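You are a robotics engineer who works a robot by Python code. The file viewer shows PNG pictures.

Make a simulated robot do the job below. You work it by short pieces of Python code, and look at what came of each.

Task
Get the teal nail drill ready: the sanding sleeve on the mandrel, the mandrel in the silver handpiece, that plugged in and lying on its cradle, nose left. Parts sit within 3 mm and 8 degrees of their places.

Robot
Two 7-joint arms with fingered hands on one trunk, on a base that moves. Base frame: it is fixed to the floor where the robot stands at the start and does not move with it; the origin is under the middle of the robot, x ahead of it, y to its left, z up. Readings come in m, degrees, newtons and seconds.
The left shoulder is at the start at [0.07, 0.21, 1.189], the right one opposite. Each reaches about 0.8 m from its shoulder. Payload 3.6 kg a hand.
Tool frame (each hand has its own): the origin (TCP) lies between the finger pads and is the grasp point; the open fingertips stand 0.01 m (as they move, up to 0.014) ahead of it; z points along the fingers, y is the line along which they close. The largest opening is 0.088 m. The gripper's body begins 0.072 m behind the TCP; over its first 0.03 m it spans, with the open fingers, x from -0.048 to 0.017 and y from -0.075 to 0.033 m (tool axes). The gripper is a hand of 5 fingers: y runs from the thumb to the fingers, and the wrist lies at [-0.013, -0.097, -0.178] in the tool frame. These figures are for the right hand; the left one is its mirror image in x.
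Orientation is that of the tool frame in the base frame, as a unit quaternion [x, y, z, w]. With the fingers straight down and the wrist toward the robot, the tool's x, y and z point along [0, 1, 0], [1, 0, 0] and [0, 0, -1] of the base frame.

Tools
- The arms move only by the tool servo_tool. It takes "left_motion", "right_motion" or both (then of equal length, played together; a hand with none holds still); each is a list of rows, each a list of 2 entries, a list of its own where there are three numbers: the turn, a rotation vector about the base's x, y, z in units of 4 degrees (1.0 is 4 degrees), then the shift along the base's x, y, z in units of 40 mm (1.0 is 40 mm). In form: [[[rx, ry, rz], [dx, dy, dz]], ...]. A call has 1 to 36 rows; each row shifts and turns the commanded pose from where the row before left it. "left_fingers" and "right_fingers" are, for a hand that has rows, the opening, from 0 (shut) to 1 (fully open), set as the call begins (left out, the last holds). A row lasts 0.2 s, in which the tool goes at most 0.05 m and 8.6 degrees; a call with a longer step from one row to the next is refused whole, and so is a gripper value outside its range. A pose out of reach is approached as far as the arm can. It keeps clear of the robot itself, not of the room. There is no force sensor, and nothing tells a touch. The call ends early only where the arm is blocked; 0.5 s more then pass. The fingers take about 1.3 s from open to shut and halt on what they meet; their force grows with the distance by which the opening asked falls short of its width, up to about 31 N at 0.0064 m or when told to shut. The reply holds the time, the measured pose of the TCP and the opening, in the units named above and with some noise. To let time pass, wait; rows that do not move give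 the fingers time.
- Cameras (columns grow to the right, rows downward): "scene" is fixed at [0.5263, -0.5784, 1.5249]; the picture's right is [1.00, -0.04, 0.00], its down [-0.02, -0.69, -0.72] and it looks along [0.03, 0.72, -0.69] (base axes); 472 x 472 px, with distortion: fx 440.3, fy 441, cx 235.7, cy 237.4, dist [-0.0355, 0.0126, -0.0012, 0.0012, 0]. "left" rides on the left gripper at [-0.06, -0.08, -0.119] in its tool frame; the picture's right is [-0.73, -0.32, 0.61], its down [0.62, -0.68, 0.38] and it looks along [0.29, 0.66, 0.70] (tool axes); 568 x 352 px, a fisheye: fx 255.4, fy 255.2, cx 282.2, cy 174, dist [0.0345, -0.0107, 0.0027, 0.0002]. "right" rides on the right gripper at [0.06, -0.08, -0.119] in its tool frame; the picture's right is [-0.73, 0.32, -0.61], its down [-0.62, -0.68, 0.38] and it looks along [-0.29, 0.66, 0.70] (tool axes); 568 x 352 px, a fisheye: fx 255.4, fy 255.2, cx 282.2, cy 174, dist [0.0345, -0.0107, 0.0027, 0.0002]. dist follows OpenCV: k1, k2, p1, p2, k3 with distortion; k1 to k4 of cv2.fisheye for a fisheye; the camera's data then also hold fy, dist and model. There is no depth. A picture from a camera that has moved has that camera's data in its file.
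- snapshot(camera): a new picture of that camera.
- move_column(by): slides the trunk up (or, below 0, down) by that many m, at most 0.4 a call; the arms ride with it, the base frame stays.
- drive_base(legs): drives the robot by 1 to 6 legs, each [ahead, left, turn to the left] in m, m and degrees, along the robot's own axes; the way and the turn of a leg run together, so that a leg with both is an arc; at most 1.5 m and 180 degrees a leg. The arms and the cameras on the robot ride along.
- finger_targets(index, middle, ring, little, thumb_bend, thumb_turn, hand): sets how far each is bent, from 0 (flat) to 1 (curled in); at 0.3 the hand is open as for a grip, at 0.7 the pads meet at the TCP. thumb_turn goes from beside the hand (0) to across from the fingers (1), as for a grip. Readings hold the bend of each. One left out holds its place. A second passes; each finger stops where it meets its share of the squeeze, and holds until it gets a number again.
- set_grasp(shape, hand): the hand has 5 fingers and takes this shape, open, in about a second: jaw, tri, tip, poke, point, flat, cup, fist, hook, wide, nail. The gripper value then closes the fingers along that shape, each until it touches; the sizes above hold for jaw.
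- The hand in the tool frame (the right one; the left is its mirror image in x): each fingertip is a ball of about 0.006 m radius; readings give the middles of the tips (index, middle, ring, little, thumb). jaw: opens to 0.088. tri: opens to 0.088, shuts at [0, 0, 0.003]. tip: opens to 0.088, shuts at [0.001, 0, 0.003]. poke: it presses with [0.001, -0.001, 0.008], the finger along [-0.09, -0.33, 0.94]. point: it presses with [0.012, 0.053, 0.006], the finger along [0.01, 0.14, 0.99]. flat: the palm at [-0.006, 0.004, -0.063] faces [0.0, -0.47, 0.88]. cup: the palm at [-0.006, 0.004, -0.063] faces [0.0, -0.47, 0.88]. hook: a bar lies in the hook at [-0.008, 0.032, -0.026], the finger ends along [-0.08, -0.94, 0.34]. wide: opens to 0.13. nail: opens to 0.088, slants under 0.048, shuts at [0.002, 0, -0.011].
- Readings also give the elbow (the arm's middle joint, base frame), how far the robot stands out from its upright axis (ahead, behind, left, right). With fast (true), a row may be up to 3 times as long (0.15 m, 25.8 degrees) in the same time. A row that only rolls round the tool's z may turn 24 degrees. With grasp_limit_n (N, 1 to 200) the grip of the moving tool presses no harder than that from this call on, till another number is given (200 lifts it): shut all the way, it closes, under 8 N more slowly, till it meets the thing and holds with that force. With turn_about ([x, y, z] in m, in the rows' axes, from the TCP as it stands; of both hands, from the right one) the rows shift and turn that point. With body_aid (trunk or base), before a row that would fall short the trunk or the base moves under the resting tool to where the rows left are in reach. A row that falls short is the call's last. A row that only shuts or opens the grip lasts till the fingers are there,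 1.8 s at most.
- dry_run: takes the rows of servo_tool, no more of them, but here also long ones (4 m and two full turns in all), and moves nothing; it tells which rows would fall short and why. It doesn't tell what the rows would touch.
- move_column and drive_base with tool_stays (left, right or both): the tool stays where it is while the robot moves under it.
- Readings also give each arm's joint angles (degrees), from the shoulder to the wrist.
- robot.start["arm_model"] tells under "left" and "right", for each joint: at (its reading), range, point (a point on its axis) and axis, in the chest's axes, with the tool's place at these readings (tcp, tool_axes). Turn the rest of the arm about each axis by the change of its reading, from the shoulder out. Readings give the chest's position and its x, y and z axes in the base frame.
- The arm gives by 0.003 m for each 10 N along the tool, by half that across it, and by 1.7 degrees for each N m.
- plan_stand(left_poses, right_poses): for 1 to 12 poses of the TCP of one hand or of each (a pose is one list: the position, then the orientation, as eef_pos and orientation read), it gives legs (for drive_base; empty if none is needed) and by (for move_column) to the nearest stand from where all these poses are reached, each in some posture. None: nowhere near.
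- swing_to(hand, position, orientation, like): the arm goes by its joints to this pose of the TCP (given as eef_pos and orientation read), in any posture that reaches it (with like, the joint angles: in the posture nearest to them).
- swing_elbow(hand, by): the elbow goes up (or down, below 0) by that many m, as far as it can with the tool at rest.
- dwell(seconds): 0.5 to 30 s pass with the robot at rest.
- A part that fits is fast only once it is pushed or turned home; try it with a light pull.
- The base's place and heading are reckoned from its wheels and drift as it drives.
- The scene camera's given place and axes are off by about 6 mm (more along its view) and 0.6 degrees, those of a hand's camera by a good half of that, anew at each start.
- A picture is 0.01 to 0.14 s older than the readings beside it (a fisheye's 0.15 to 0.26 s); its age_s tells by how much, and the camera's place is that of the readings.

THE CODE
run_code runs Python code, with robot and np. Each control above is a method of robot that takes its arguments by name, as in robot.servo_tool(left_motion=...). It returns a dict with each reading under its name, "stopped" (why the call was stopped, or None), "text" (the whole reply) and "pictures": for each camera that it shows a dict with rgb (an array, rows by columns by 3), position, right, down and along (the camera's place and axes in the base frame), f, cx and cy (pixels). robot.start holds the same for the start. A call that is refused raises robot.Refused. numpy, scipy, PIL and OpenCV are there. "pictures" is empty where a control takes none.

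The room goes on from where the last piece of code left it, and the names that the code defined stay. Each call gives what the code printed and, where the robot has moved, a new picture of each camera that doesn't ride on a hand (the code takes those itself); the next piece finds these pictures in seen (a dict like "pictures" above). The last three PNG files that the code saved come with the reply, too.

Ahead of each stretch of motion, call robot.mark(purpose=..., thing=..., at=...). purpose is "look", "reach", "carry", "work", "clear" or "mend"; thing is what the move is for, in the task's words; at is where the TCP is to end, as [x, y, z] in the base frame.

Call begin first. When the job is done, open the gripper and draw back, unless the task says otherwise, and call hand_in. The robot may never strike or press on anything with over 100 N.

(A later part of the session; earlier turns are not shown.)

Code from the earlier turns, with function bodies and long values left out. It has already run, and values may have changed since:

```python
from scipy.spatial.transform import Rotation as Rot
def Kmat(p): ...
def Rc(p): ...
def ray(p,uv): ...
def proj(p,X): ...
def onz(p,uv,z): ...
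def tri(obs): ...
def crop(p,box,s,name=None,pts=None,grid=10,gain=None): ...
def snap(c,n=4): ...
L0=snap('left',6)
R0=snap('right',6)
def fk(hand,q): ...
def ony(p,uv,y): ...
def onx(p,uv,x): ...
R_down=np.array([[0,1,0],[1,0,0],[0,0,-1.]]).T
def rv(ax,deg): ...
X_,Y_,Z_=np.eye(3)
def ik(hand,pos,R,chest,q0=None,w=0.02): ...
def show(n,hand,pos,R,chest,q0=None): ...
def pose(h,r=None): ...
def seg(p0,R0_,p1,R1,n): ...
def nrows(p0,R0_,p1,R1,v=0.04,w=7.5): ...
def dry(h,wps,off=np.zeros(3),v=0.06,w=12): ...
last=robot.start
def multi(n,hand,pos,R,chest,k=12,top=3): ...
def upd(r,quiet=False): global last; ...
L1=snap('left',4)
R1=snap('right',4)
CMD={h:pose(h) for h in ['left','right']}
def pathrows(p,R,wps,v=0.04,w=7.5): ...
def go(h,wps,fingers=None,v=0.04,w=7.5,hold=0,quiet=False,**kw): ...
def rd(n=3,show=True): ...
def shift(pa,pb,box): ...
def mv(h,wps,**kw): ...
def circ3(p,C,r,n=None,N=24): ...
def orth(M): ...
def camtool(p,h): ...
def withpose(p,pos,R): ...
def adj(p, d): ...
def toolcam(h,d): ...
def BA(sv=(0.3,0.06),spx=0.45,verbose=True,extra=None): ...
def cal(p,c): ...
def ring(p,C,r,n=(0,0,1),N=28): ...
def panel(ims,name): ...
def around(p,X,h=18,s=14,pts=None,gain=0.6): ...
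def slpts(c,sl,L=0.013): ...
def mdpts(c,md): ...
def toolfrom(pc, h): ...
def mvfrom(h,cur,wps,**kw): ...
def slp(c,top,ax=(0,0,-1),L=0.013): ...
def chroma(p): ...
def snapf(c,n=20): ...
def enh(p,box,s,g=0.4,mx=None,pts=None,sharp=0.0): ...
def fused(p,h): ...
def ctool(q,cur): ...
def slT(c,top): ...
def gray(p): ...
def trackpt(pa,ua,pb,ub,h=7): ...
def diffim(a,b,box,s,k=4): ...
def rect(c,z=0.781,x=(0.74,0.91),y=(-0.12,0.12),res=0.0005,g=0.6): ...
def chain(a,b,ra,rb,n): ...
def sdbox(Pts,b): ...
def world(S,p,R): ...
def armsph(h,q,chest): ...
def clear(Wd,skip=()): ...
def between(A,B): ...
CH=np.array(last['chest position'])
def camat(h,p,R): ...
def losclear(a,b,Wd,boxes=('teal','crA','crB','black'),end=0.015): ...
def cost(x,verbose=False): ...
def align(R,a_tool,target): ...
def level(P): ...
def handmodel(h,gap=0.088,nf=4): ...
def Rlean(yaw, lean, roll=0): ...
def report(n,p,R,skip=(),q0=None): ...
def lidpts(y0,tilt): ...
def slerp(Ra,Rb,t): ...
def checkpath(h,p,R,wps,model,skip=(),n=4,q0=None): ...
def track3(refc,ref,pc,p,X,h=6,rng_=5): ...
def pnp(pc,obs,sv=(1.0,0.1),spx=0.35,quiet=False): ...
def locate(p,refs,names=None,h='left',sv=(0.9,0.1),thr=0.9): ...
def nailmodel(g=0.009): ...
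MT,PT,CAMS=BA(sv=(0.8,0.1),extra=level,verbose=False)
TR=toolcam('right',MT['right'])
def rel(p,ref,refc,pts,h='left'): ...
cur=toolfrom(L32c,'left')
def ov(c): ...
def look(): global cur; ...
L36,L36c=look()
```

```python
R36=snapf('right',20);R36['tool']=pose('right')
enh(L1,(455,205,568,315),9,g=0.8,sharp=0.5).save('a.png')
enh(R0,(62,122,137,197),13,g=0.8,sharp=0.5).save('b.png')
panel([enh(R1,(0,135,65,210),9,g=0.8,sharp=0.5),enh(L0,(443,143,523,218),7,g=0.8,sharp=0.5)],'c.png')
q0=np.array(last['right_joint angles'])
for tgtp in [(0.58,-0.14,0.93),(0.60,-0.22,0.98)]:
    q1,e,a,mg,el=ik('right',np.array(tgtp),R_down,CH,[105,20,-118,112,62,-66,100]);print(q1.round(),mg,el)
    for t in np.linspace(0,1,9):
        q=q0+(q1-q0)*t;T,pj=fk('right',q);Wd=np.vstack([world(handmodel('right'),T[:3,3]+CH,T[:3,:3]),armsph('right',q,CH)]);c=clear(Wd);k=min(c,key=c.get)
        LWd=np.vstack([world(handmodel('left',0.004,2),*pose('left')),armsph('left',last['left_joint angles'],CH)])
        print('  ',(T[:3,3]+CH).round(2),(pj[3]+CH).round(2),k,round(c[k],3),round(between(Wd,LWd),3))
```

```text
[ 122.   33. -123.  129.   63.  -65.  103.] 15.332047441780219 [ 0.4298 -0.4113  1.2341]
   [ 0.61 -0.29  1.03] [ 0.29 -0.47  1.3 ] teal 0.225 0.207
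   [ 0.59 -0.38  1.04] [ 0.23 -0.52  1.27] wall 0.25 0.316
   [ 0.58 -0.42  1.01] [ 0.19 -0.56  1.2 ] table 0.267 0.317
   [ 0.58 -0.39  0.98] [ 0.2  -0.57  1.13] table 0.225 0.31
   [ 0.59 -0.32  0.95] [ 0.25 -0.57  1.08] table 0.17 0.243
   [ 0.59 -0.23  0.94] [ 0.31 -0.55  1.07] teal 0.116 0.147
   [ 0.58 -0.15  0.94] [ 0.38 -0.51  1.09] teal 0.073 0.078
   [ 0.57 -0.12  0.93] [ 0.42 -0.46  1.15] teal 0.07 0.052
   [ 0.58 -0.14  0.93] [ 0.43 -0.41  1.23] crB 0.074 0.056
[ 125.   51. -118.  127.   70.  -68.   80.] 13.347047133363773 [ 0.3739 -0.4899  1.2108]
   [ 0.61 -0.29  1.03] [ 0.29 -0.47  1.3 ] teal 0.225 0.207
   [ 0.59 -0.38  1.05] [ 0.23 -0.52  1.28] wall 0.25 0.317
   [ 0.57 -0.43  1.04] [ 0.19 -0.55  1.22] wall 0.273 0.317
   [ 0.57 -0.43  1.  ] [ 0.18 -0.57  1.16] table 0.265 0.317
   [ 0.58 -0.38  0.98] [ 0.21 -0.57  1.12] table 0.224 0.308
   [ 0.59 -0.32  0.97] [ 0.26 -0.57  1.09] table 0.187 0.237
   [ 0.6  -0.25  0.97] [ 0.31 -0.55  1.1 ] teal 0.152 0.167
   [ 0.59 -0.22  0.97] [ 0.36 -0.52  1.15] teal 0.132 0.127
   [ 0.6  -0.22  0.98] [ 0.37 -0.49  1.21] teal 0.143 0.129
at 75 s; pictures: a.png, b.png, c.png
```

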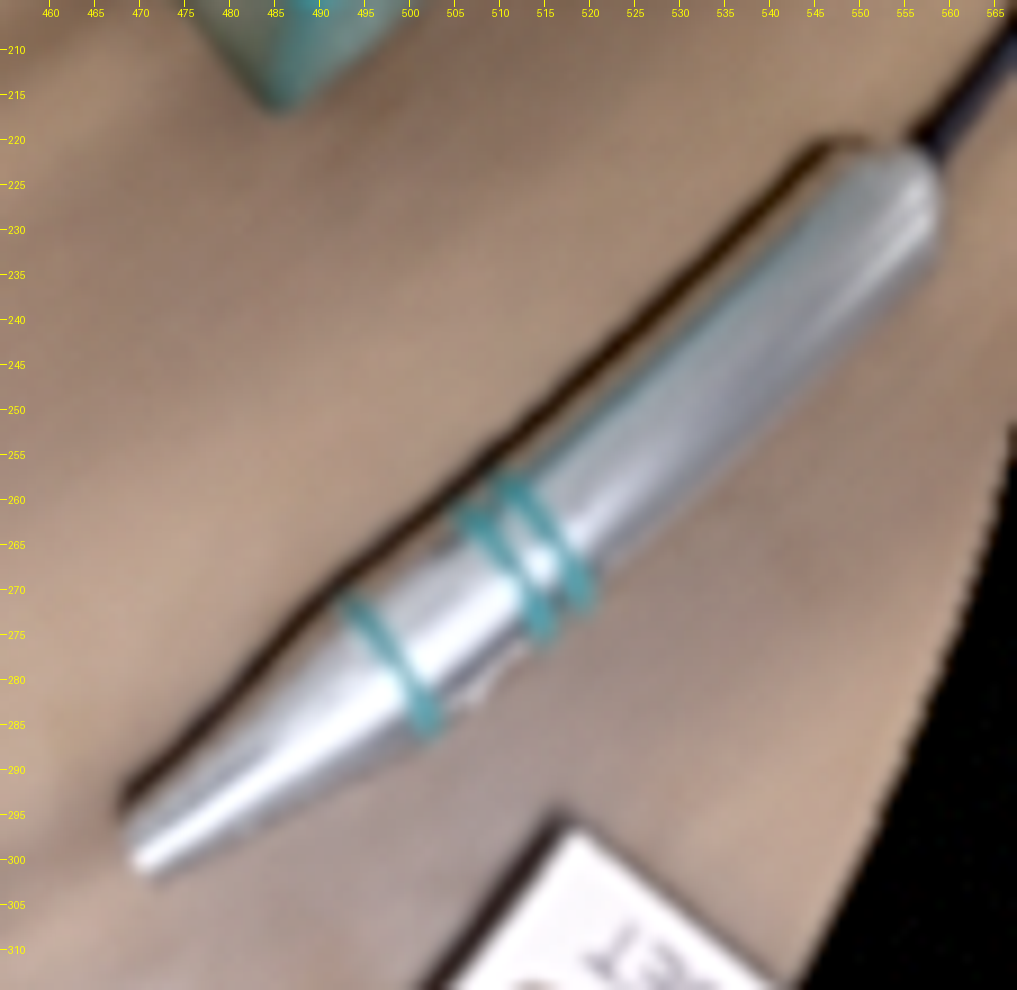

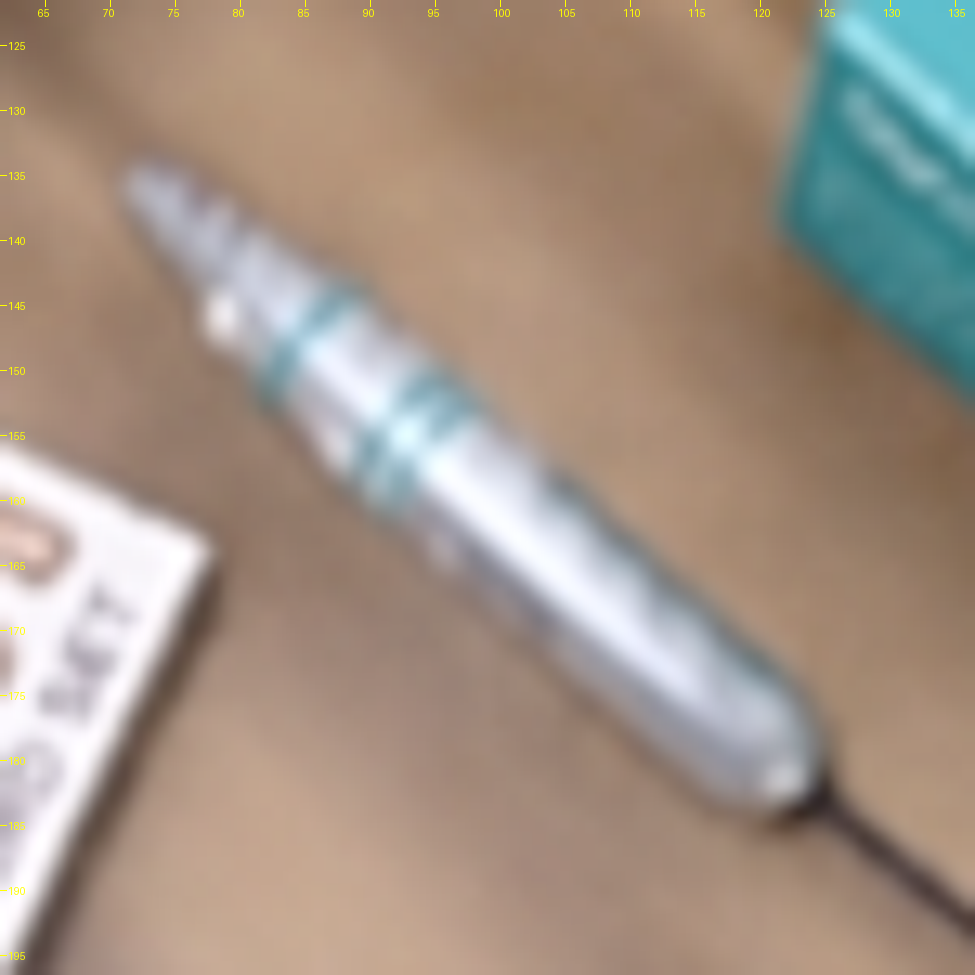

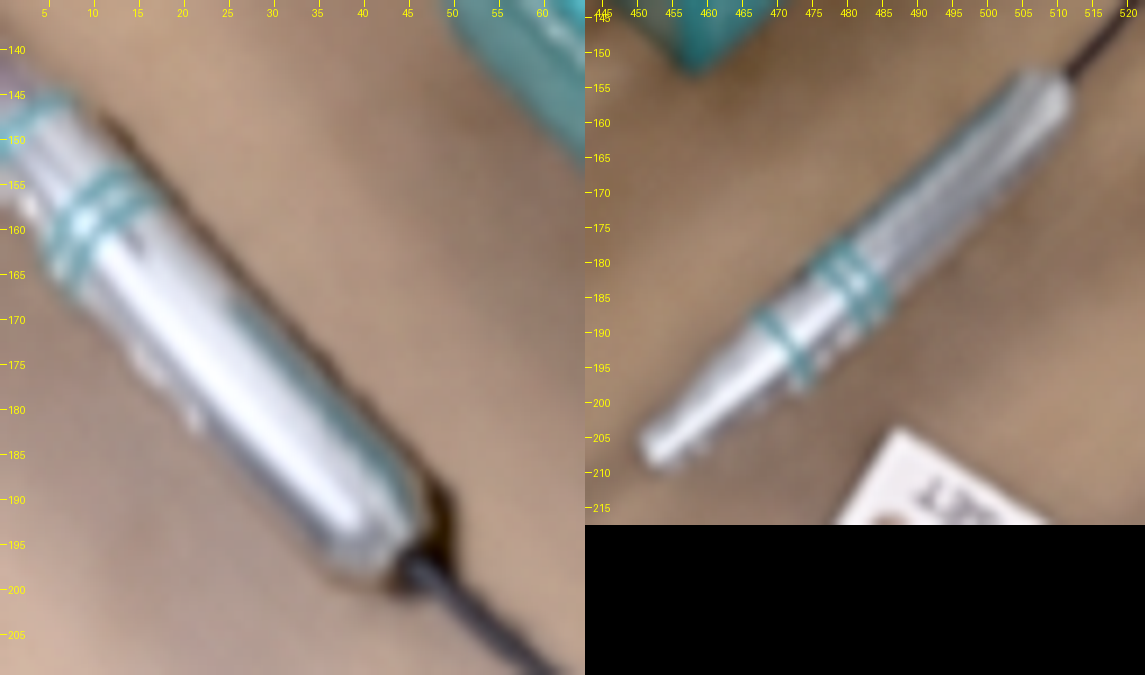

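```python
C=CAMS
HP={'nose':[(C['L1'],(469.8,299.3)),(C['R0'],(72,134.8)),(C['L0'],(451.8,207))],
'ring1':[(C['L1'],(498,278.3)),(C['R0'],(85.7,148)),(C['L0'],(470.7,192.3))],
'ring3':[(C['L1'],(515.5,264.8)),(C['R0'],(95.3,156.8)),(C['L0'],(482,182.5)),(C['R1'],(12,161.8))],
'tail':[(C['L1'],(555.5,223)),(C['R0'],(123.3,181.7)),(C['L0'],(510.3,154.7)),(C['R1'],(44.3,196)),(C['S0'],(249.8,334.7))]}
for k,v in HP.items(): print(k,*tri(v))
for a_,b_ in [((510.3,256.8),(520.8,272.8)),((492.6,270.3),(503.3,286.3)),((467.8,296),(472,302.7))]:
    print(np.linalg.norm(onz(C['L1'],a_,0.791)-onz(C['L1'],b_,0.791))*1000)
print('plug',tri([(C['S0'],(234.3,343.3)),(C['R0'],(116,200)),(C['L0'],(527.5,165)),(C['R1'],(36.5,221))]))
```

```text
nose [0.5682 0.0372 0.7961] [[0.0, 0.6], [0.4, -0.1], [-0.0, 0.1]]
ring1 [ 0.5676 -0.0009  0.7955] [[0.1, 1.0], [0.3, 0.2], [-0.4, -0.4]]
ring3 [ 0.5671 -0.0255  0.7958] [[-0.0, 0.6], [-0.2, 0.1], [-0.2, -0.6], [0.1, 0.2]]
tail [ 0.5684 -0.0942  0.7921] [[1.0, 1.1], [0.1, -0.1], [-0.4, -0.1], [-0.0, -0.3], [0.3, 0.3]]
22.41550915743577
22.61613444582031
9.365285615145547
plug (array([ 0.5366, -0.1059,  0.7844]), [[-0.3, -0.5], [1.1, 0.3], [-0.3, 0.7], [-0.1, 0.2]])
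at 75 s; pictures: none, as the robot has not moved
```

```python
G=np.array([0.568,-0.041,0.7915])
robot.mark(purpose='reach',thing='silver handpiece',at=[0.568,-0.041,0.793])
pre=np.array([0.568,-0.10,0.905])
q1,e,a,mg,el=ik('right',pre,R_down,CH,[105,20,-118,112,62,-66,100]);print(q1.round(),mg)
LWd=np.vstack([world(handmodel('left',0.004,2),*pose('left')),armsph('left',last['left_joint angles'],CH)])
for t in np.linspace(0.5,1,6):
    q=q0+(q1-q0)*t;T,pj=fk('right',q);Wd=np.vstack([world(handmodel('right'),T[:3,3]+CH,T[:3,:3]),armsph('right',q,CH)]);c=clear(Wd);k=min(c,key=c.get)
    print('  ',(T[:3,3]+CH).round(2),k,round(c[k],3),round(between(Wd,LWd),3))
for p_ in [G,G+[0,0,0.04]]:
    q,e,a,mg,el=ik('right',p_,R_down,CH,q1);Wd=np.vstack([world(handmodel('right',0.04,2),p_,R_down),armsph('right',q,CH)]);print(q.round(),mg,between(Wd,LWd),{k:round(v*1000) for k,v in clear(Wd).items() if v<0.03})
```

```text
[ 121.   22. -125.  127.   61.  -65.  113.] 15.983106357635975
   [ 0.6  -0.28  0.94] table 0.139 0.21
   [ 0.59 -0.2   0.94] teal 0.09 0.125
   [ 0.58 -0.13  0.93] teal 0.057 0.065
   [ 0.56 -0.08  0.92] teal 0.059 0.043
   [ 0.55 -0.07  0.91] teal 0.056 0.048
   [ 0.57 -0.1   0.91] teal 0.056 0.041
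[ 101.    8. -127.  114.   47.  -69.  123.] 12.014154880895873 0.0942646384443723 {'table': 3, 'teal': 14, 'hp': 7, 'leo': 22}
[ 109.    8. -126.  117.   54.  -67.  122.] 13.951949107062546 0.07058634922636406 {'teal': 17, 'hp': 24}
at 75 s; pictures: none, as the robot has not moved
```

```python
r=upd(robot.set_grasp(shape='tri',hand='right'),True)
pre=np.array([0.565,-0.14,0.925]);q1,e,a,mg,el=ik('right',pre,R_down,CH,[105,20,-118,112,62,-66,100])
r=upd(robot.swing_to(hand='right',position=pre.tolist(),orientation=Rot.from_matrix(R_down).as_quat().tolist(),like=[float(x) for x in q1.round()]))
print(last['chest position'],last['right_elbow'],last['left_fingertips'])
R37=snapf('right',8);R37['tool']=pose('right');L37=snapf('left',8);L37['tool']=pose('left')
crop(R37,(0,0,568,352),2,'a.png',grid=50,gain=0.7)
panel([enh(L37,(262,195,324,240),9,g=0.55,mx=100,sharp=0.7),enh(L36,(262,195,324,240),9,g=0.55,mx=100,sharp=0.7)],'b.png')
```

```text
stopped: None t 80.4
left [0.7934, -0.0395, 0.8249] [0.844, 0.537, -0.001, 0.002] gap 0.0042 q [88.2, 14.1, -106.7, 62.5, 75.7, -40.7, 34.6]
right [0.5645, -0.1405, 0.9248] [0.708, 0.707, -0.002, 0.0] gap 0.0861 q [121.2, 33.7, -121.3, 132.5, 61.5, -69.1, 105.5]
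[0.127, -0.0571, 1.0994] [0.4299, -0.4162, 1.2259] [[-0.0078, 0.0065, 0.0032], [0.0071, 0.0081, 0.0027], [0.0204, -0.0058, -0.0488], [0.0295, -0.0066, -0.0539], [0.0002, -0.0076, 0.0018]]
at 80 s; pictures: scene, a.png, b.png
```

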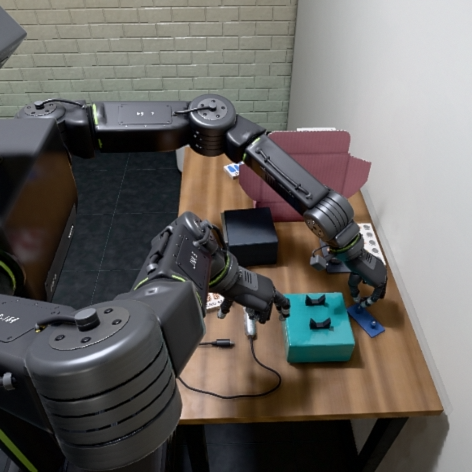

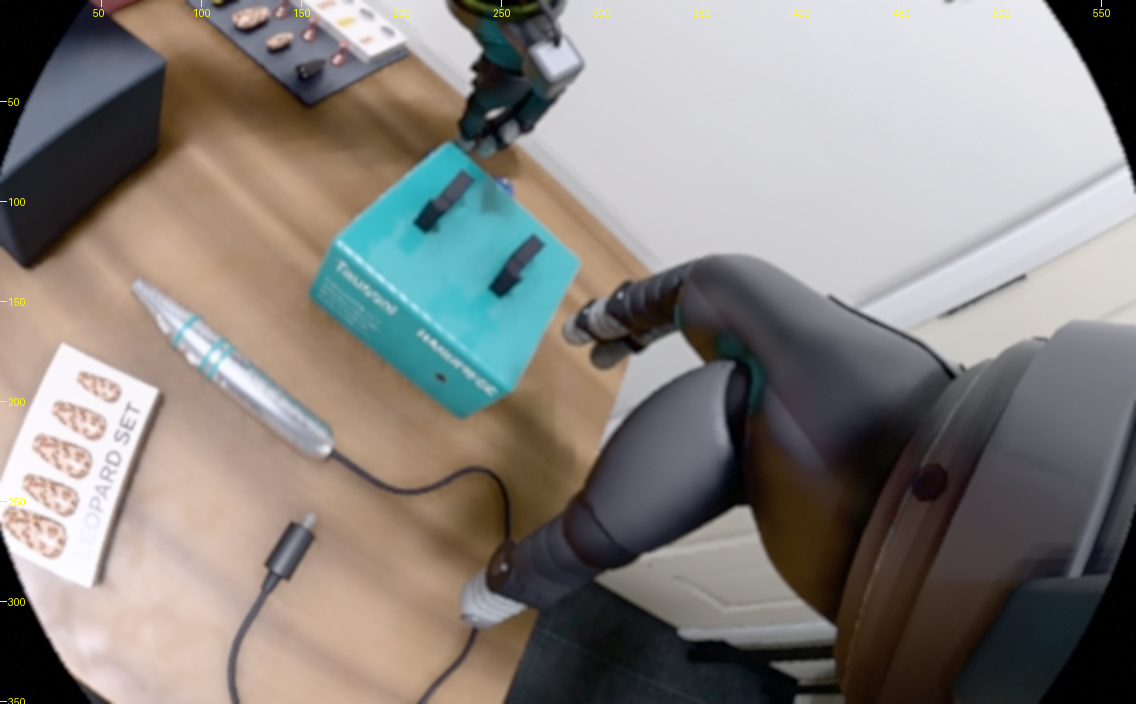

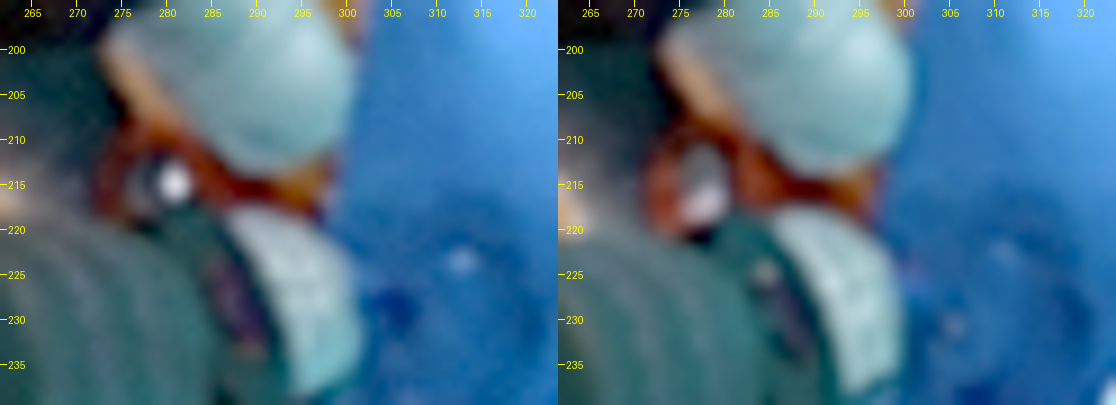

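```python
R37c=locate(R37,['R1','R0'],h='right',names=[k for k in PT if k[:2] in('A_','B_','so')],thr=0.85);curR=toolfrom(R37c,'right');print(curR[0])
r=mvfrom('right',curR,[([0.567,-0.06,0.86],R_down),([0.568,-0.041,0.828],R_down)],fingers=0.43,v=0.025,hold=2)
print(last['right_fingertips'])
R38=snapf('right',12);R38['tool']=pose('right');L38=snapf('left',8);L38['tool']=pose('left')
crop(R38,(0,0,568,352),2,'a.png',grid=50,gain=0.7)
enh(R38,(130,130,330,330),5,g=0.8,sharp=0.5).save('b.png')
enh(R37,(55,125,180,300),6,g=0.8,sharp=0.5).save('c.png')
```

```text
['B_far_my', 'A_near_py', 'A_near_base_my', 'B_far_py', 'B_near_py', 'B_near_base_my']
pnp d [ 0.79 -0.46 -0.04  0.03  0.03  0.04] res [1.6, 1.9, 0.3, 0.4, 4.5, 1.3]
[ 0.5649 -0.1409  0.9255]
right rows 9 stopped None pos [ 0.5678 -0.039   0.8273] err mm [-0.2  2.  -0.7] deg [-0.16  0.    0.  ] gap 0.0378 q [104.7, 10.7, -121.6, 117.5, 52.2, -72.1, 119.3]
{"right joints allow a turn about the tool's z of": [90.0, -70.0]}
[[0.009, 0.0246, 0.0028], [-0.0068, 0.0255, 0.0022], [-0.021, -0.0059, -0.0472], [-0.0302, -0.0074, -0.0523], [-0.0002, -0.0259, 0.0019]]
at 82 s; pictures: scene, a.png, b.png, c.png
```

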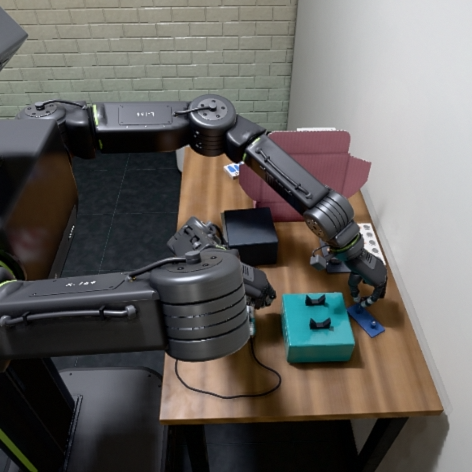

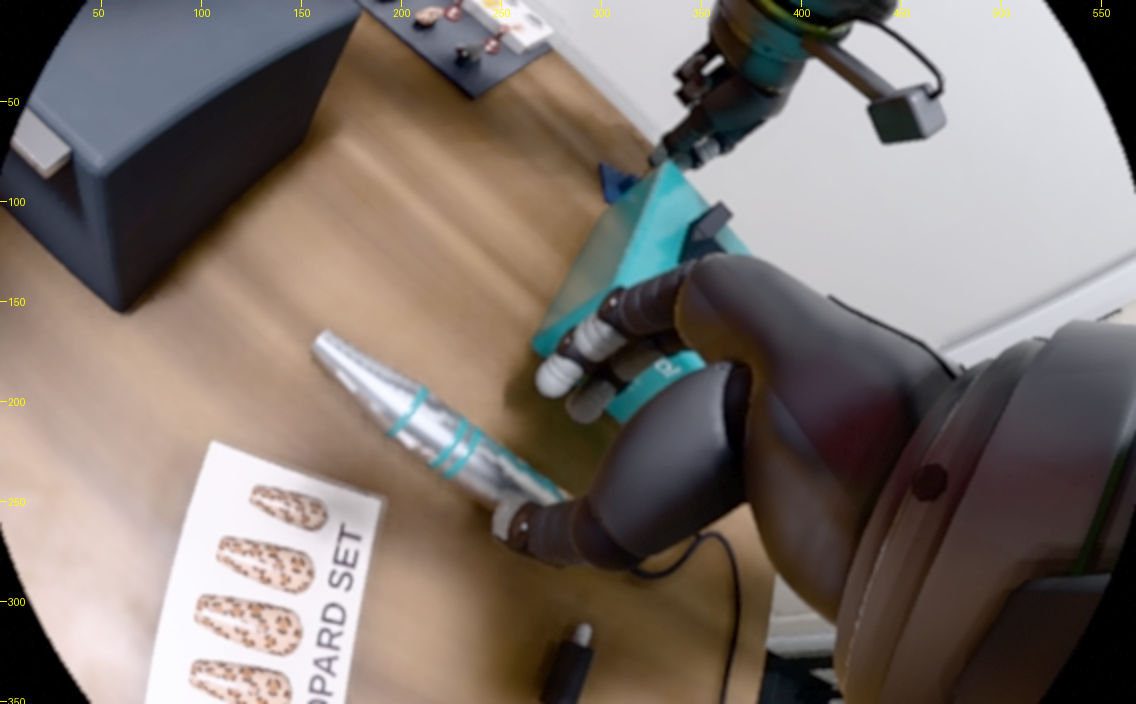

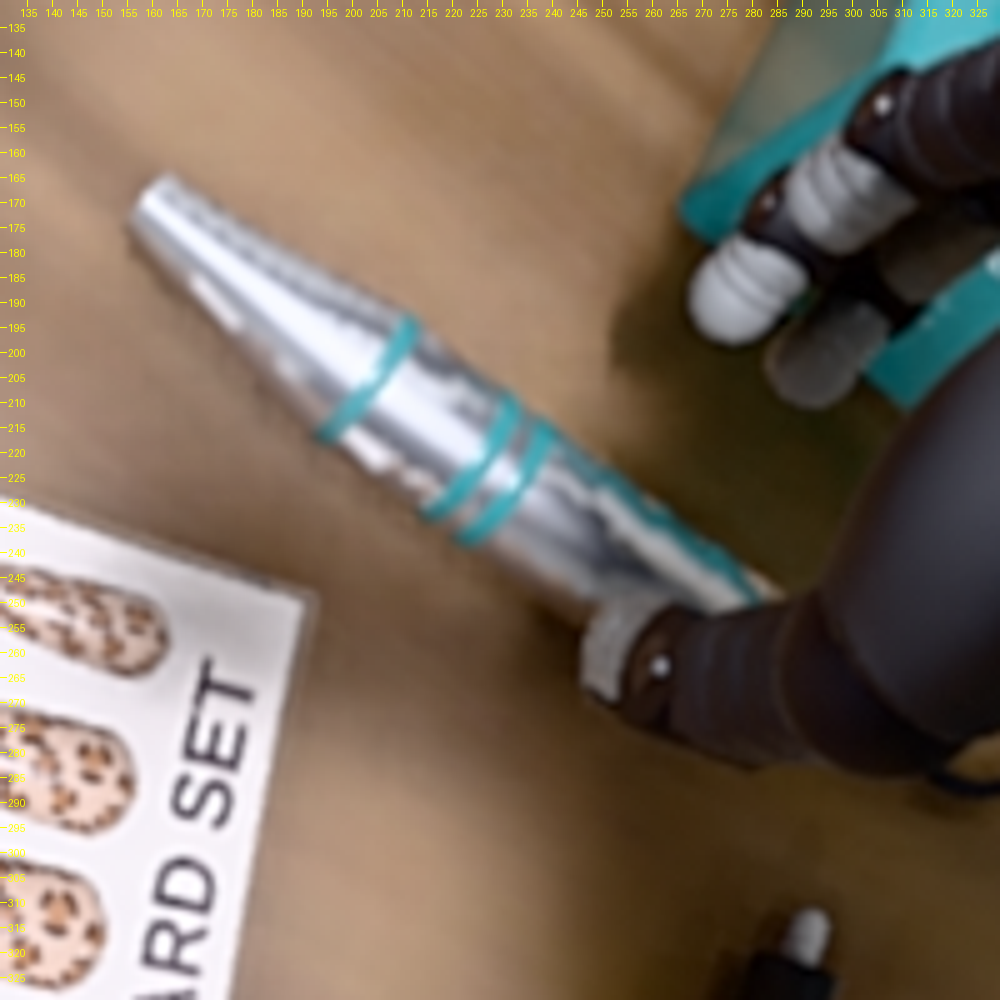

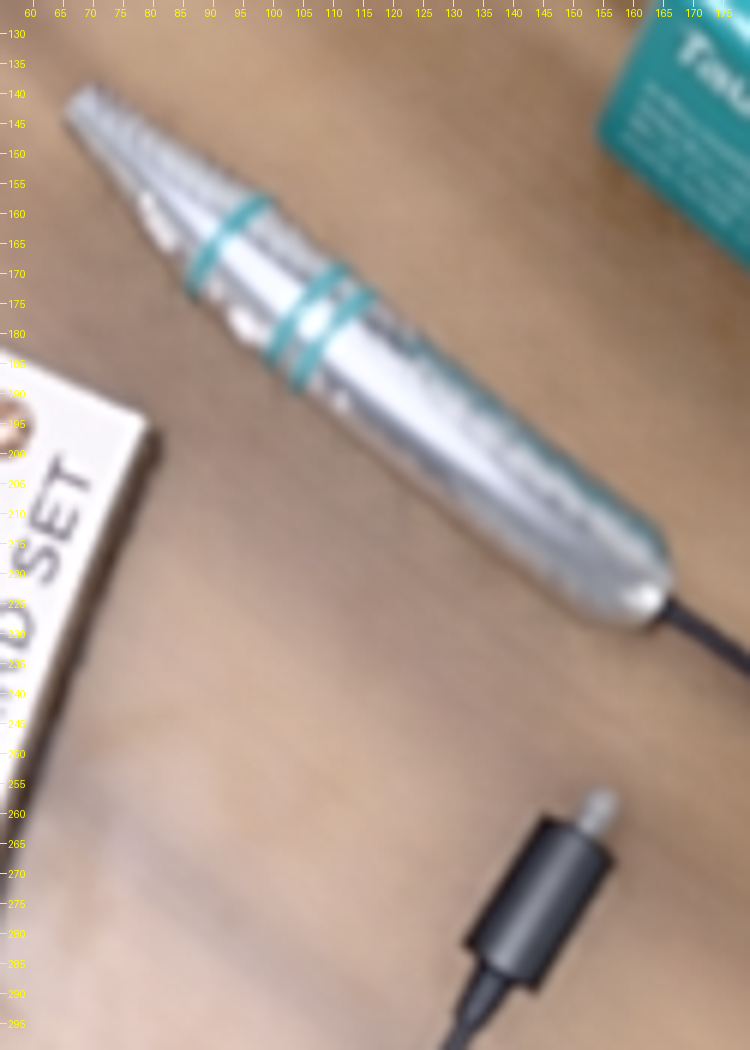

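```python
import inspect
S40=snapf('scene',12);R40=snapf('right',12);L40=snapf('left',12)
R40['tool']=pose('right');L40['tool']=pose('left')
crop(S40,(130,60,400,330),4,'s.png',grid=20)
crop(R40,(0,0,568,352),2,'r.png',grid=20,gain=0.7)
crop(L40,(0,0,568,352),2,'l.png',grid=20,gain=0.7)
print(last['text'])
print(CMD)
```

```text
time: 82.3
left_eef_pos: [0.7932, -0.0391, 0.8243]
left_orientation: [0.844, 0.537, -0.001, 0.003]
left_finger_gap: 0.0042
left_shape: tri
left_bend: [0.7, 0.69, 0.97, 0.98, 0.68, 1.0]
left_fingertips: [[-0.0078, 0.0065, 0.0032], [0.0071, 0.0081, 0.0027], [0.0204, -0.0058, -0.0488], [0.0295, -0.0066, -0.0539], [0.0002, -0.0076, 0.0018]]
left_joint angles: [88.4, 14.3, -106.7, 62.8, 75.8, -40.9, 34.7]
left_elbow: [0.4968, 0.2034, 1.0817]
right_eef_pos: [0.5678, -0.039, 0.8273]
right_orientation: [0.707, 0.707, -0.001, 0.001]
right_finger_gap: 0.0378
right_shape: tri
right_bend: [0.53, 0.53, 0.95, 0.96, 0.53, 1.0]
right_fingertips: [[0.009, 0.0246, 0.0028], [-0.0068, 0.0255, 0.0022], [-0.021, -0.0059, -0.0472], [-0.0302, -0.0074, -0.0523], [-0.0002, -0.0259, 0.0019]]
right_joint angles: [104.7, 10.7, -121.6, 117.5, 52.2, -72.1, 119.3]
right_elbow: [0.4942, -0.2993, 1.1615]
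right joints allow a turn about the tool's z of: [90.0, -70.0]
trunk travel left (down, up): [-0.635, 0.305]
robot x, y, heading: [0.1245, -0.0538, 0.0]
stands out: [0.714, 0.267, 0.334, 0.314]
chest position: [0.1271, -0.0558, 1.0977]
chest axes: [[1.0, -0.0005, -0.0035], [0.0005, 1.0, -0.0001], [0.0035, 0.0001, 1.0]]
{'left': (array([ 0.7937, -0.0396,  0.8265]), array([[ 0.4238,  0.9058,  0.0005],
       [ 0.9058, -0.4237, -0.0047],
       [-0.004 ,  0.0024, -1.    ]])), 'right': (array([ 0.568, -0.041,  0.828]), array([[ 0.,  1.,  0.],
       [ 1.,  0.,  0.],
       [ 0.,  0., -1.]]))}
at 82 s; pictures: s.png, r.png, l.png
```

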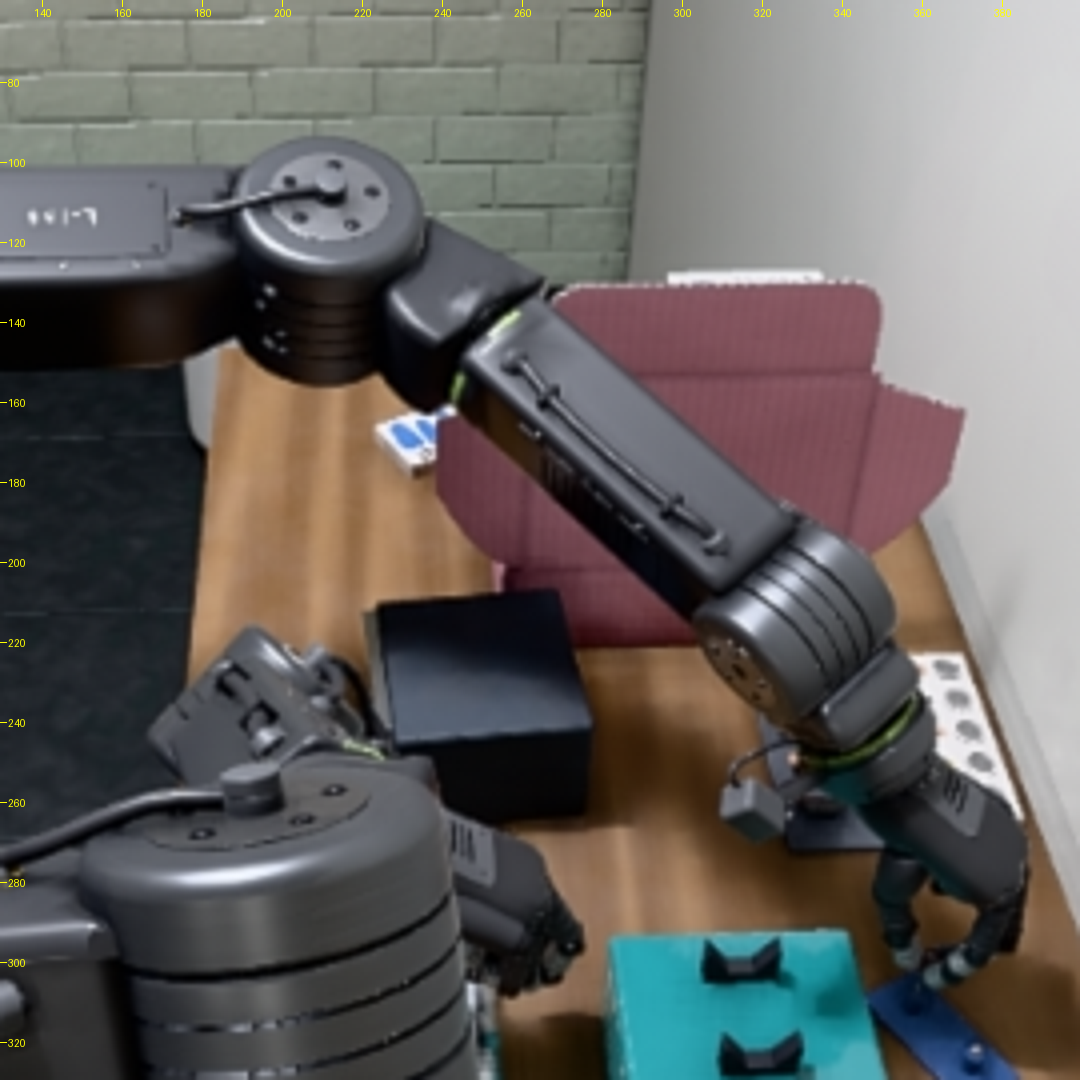

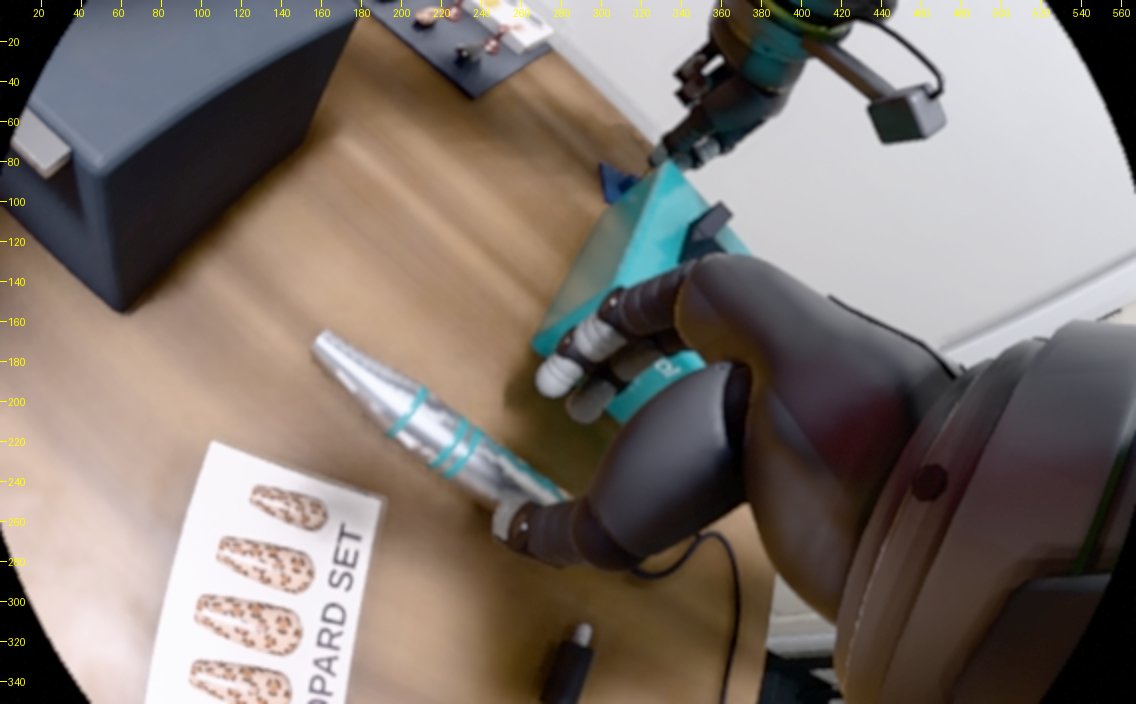

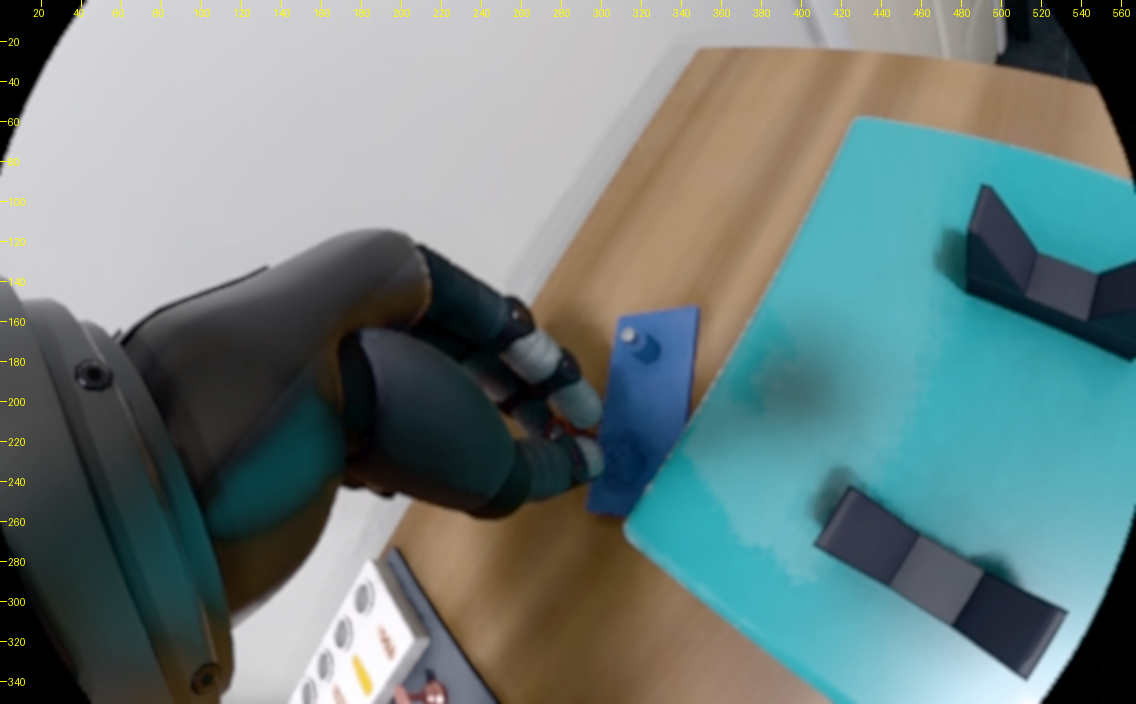

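```python
c40=cal(fused(R40,'right'),'right')
c38=cal(fused(R38,'right'),'right') if R38.get('tool') is not None else cal(R38,'right')
print(toolfrom(c40,'right')[0],toolfrom(c38,'right')[0])
for nm,uv in [('nose',(159.5,169.5)),('r1a',(212,192)),('r1b',(193.5,217)),('r3a',(239.5,213.5)),('r3b',(222,238.5))]:
    print(nm,onz(c40,uv,0.792).round(4),onz(c38,uv,0.792).round(4))
print(tri([(c40,(159.5,169.5)),(R37c,(68,141))]))
pts=np.vstack([ring(c40,(0.568,y,0.792),r,(0,1,0),20) for y,r in [(0.037,0.0045),(-0.001,0.0105),(-0.0255,0.011),(-0.094,0.009)]])
enh(R40,(140,140,330,290),6,g=0.8,pts=pts).save('r.png')
```

```text
[ 0.567  -0.0399  0.8281] [ 0.567  -0.0399  0.8281]
nose [0.5674 0.0359 0.792 ] [0.5674 0.0359 0.792 ]
r1a [ 0.5794 -0.0024  0.792 ] [ 0.5794 -0.0024  0.792 ]
r1b [ 0.5554 -0.0012  0.792 ] [ 0.5554 -0.0012  0.792 ]
r3a [ 0.5791 -0.0281  0.792 ] [ 0.5791 -0.0281  0.792 ]
r3b [ 0.5549 -0.0256  0.792 ] [ 0.5549 -0.0256  0.792 ]
(array([0.567 , 0.0362, 0.7951]), [[0.5, -1.7], [-0.3, 1.1]])
at 82 s; pictures: r.png
```

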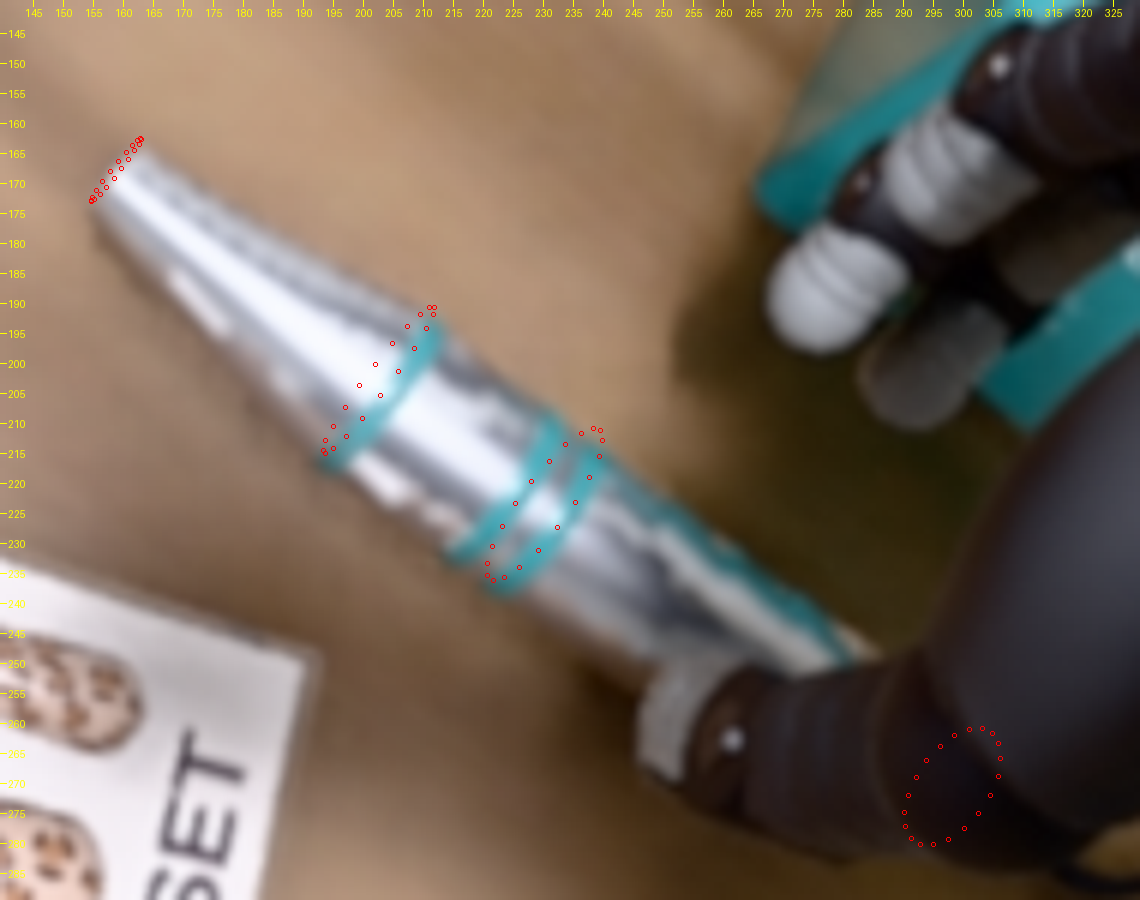

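```python
robot.mark(purpose='reach',thing='silver handpiece',at=[0.568,-0.041,0.793])
r=go('right',[((0.568,-0.041,0.803),R_down),((0.568,-0.041,0.7935),R_down)],v=0.0125,hold=1)
print(r['right_fingertips'])
R41=snapf('right',10);R41['tool']=pose('right')
c41=cal(fused(R41,'right'),'right');print(toolfrom(c41,'right')[0])
pts=np.vstack([ring(c41,(0.567,y,0.792),r_,(0,1,0),20) for y,r_ in [(0.036,0.0045),(-0.002,0.0105),(-0.0265,0.011)]])
enh(R41,(120,110,340,290),5,g=0.8,pts=pts).save('r.png')
```

```text
right rows 4 stopped None pos [ 0.5664 -0.0401  0.7933] err mm [-1.6  0.9 -0.2] deg [-0.08  0.08  0.  ] gap 0.0375 q [100.9, 9.0, -124.8, 115.3, 47.6, -70.9, 122.0]
{"right joints allow a turn about the tool's z of": [100.0, -80.0]}
[[0.009, 0.0246, 0.0028], [-0.0068, 0.0255, 0.0022], [-0.021, -0.0059, -0.0472], [-0.0302, -0.0074, -0.0523], [-0.0002, -0.0259, 0.0019]]
[ 0.566  -0.0407  0.7931]
at 83 s; pictures: scene, r.png
```

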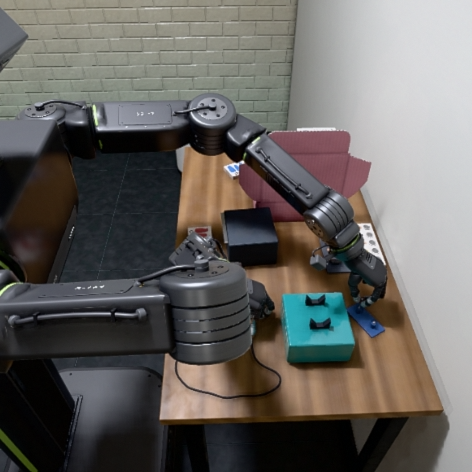

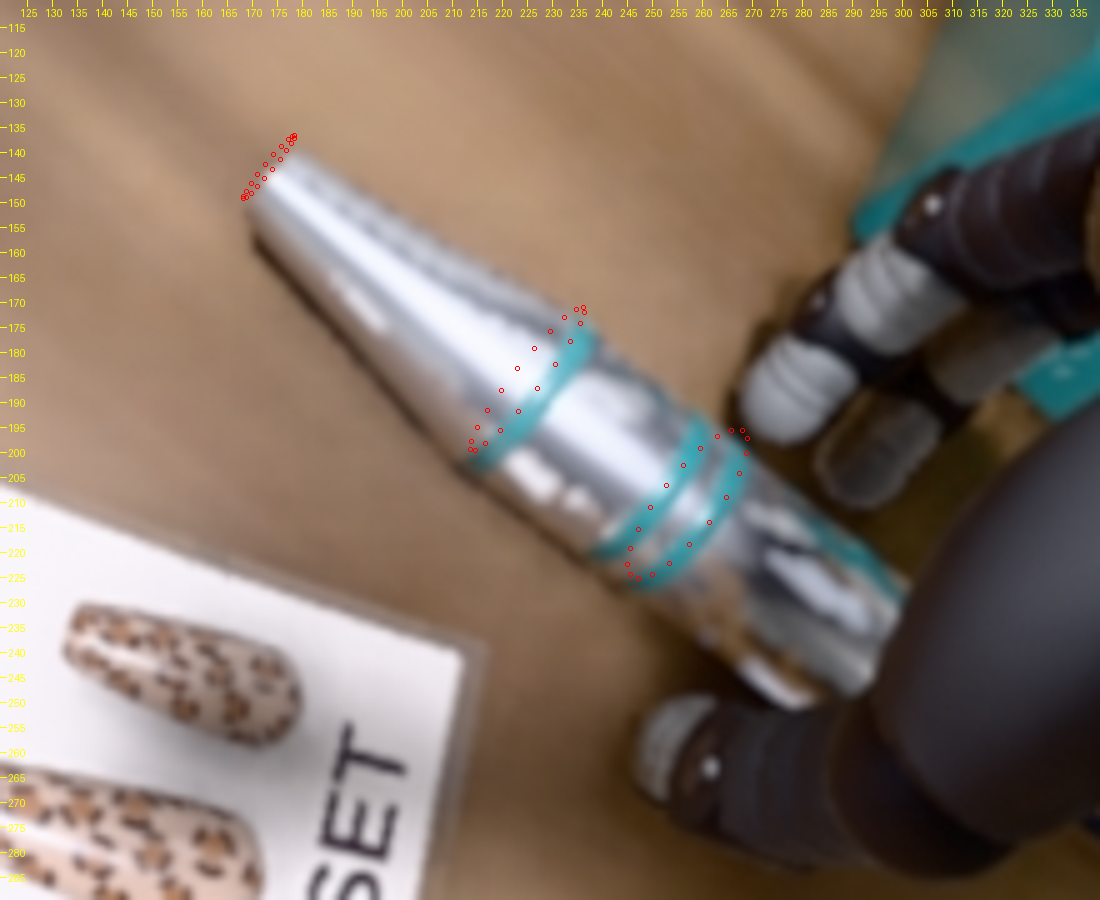

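```python
r=go('right',[((0.5682,-0.041,0.792),R_down)],fingers=0.0,hold=5,grasp_limit_n=22)
print(r['right_fingertips'],r['right_bend'])
R42=snapf('right',10);R42['tool']=pose('right')
c42=cal(fused(R42,'right'),'right');print(toolfrom(c42,'right')[0])
pts=np.vstack([ring(TR,(x,0,0.002),r_,(1,0,0),20) for x,r_ in [(0.076,0.0045),(0.038,0.0105),(0.0135,0.011)]])
enh(R42,(120,110,340,290),5,g=0.8,pts=pts).save('r.png')
```

```text
right rows 6 stopped None pos [ 0.5669 -0.0388  0.7894] err mm [-1.3  2.2 -2.6] deg [-0.08  0.08  0.  ] gap 0.0147 q [100.6, 8.9, -124.9, 115.1, 47.3, -70.9, 122.1]
{"right joints allow a turn about the tool's z of": [100.0, -80.0]}
[[0.0078, 0.0131, 0.0032], [-0.0073, 0.013, 0.003], [-0.0202, -0.0057, -0.0513], [-0.0299, -0.0068, -0.0556], [0.0001, -0.014, 0.0029]] [0.64, 0.64, 0.99, 1.0, 0.61, 1.0]
[ 0.5663 -0.0391  0.7904]
at 85 s; pictures: scene, r.png
```

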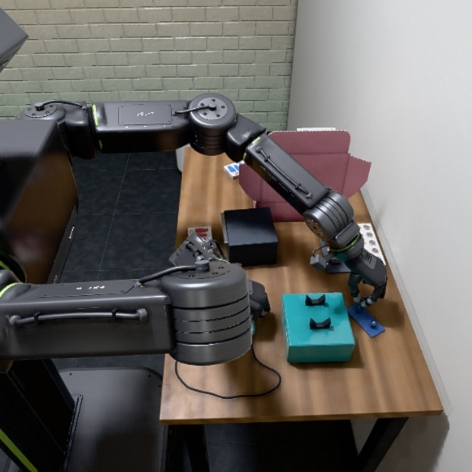

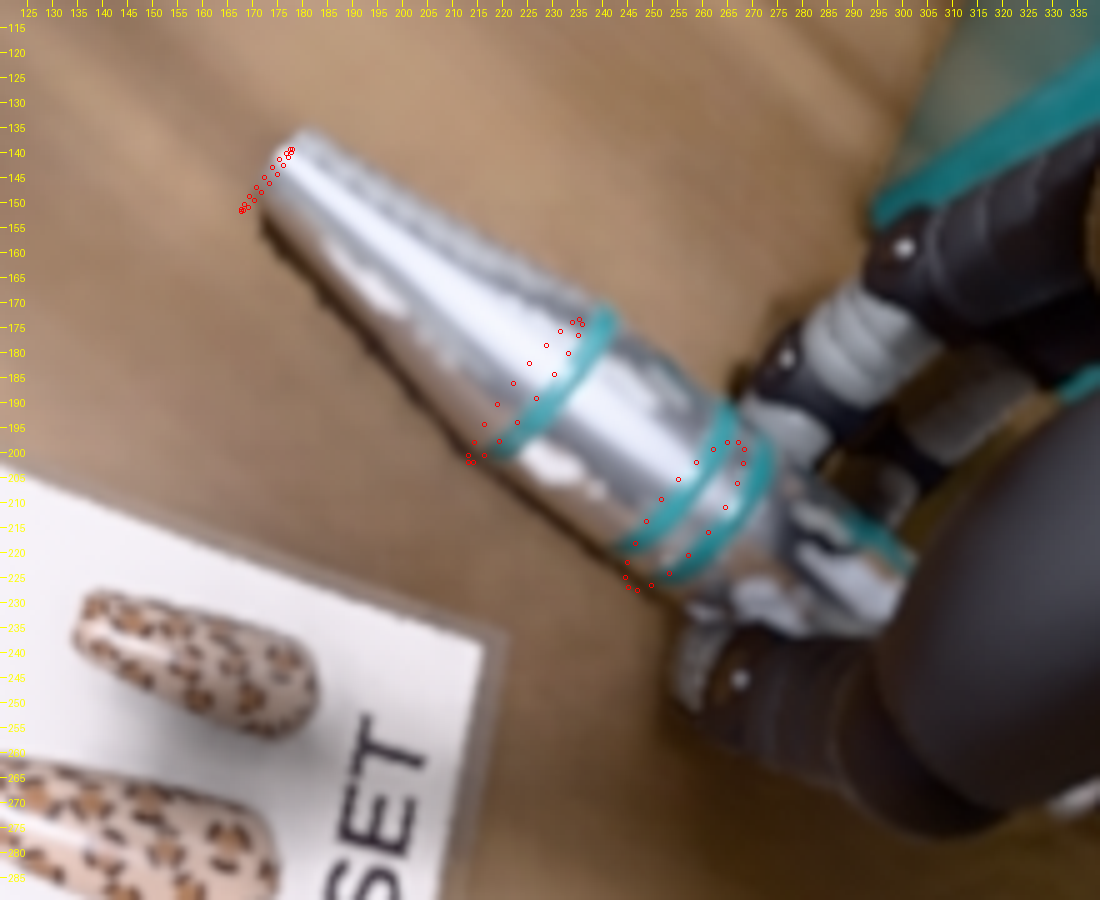

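```python
U=np.array([0,1,1])/np.sqrt(2);G=np.array([0.59,-0.10,0.895])
RRi=rv(X_,45)@R_down;RLi=rv(X_,-45)@R_down
NOSE=G+0.075*U
Lpre=NOSE+(0.036+0.022)*U
print(NOSE,Lpre)
pl,Rl=CMD['left'];pr,Rr=CMD['right']
wl=[(pl+[0,0,0.035],Rl),((0.765,-0.005,0.93),slerp(Rl,RLi,0.3)),(Lpre+[0.04,0.02,0.01],slerp(Rl,RLi,0.9)),(Lpre,RLi)]
wr=[(pr+[0,0,0.035],Rr),((0.58,-0.075,0.875),slerp(Rr,RRi,0.5)),(G,RRi)]
checkpath('left',pl,Rl,wl,handmodel('left',0.004,2))
checkpath('right',pr,Rr,wr,handmodel('right',0.015,2))
dry('left',wl);dry('right',wr)
```

```text
[ 0.59  -0.047  0.948] [ 0.59  -0.006  0.989]
[ 0.794 -0.04   0.861] [ 83  15 -90  63  68 -52  29] m29 {'mandrel': 3, 'teal': 20, 'pin': 34}
[ 0.765 -0.005  0.93 ] [ 89  30 -89  80  76 -51  41] m30 {'teal': 37, 'mandrel': 47, 'lid': 60}
[0.63  0.014 0.999] [ 86  56 -81 121  67 -48  85] m23 {'lid': 64, 'crA': 92, 'teal': 100}
[ 0.59  -0.006  0.989] [ 80  57 -78 131  56 -49 100] m13 {'lid': 115, 'wing': 133, 'black': 139}
[ 0.568 -0.041  0.827] [ 108    8 -126  117   53  -67  122] m12 {'hp': -6, 'table': 12, 'teal': 20}
[ 0.58  -0.075  0.875] [  90   39 -104  127   40  -63  111] m14 {'teal': 22, 'hp': 28, 'table': 49}
[ 0.59  -0.1    0.895] [ 54  53 -68 128  40 -48  95] m16 {'teal': 41, 'crB': 55, 'crA': 63}
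7 every row is in reach
left fingertips at the last pose, as now bent (base frame): [[0.597, -0.015, 0.994], [0.598, -0.004, 0.983], [0.584, 0.043, 1.01], [0.583, 0.053, 1.007], [0.583, -0.008, 0.989]]
5 every row is in reach
right fingertips at the last pose, as now bent (base frame): [[0.604, -0.093, 0.901], [0.604, -0.104, 0.89], [0.585, -0.152, 0.918], [0.584, -0.162, 0.915], [0.577, -0.1, 0.896]]
at 85 s; pictures: scene
```

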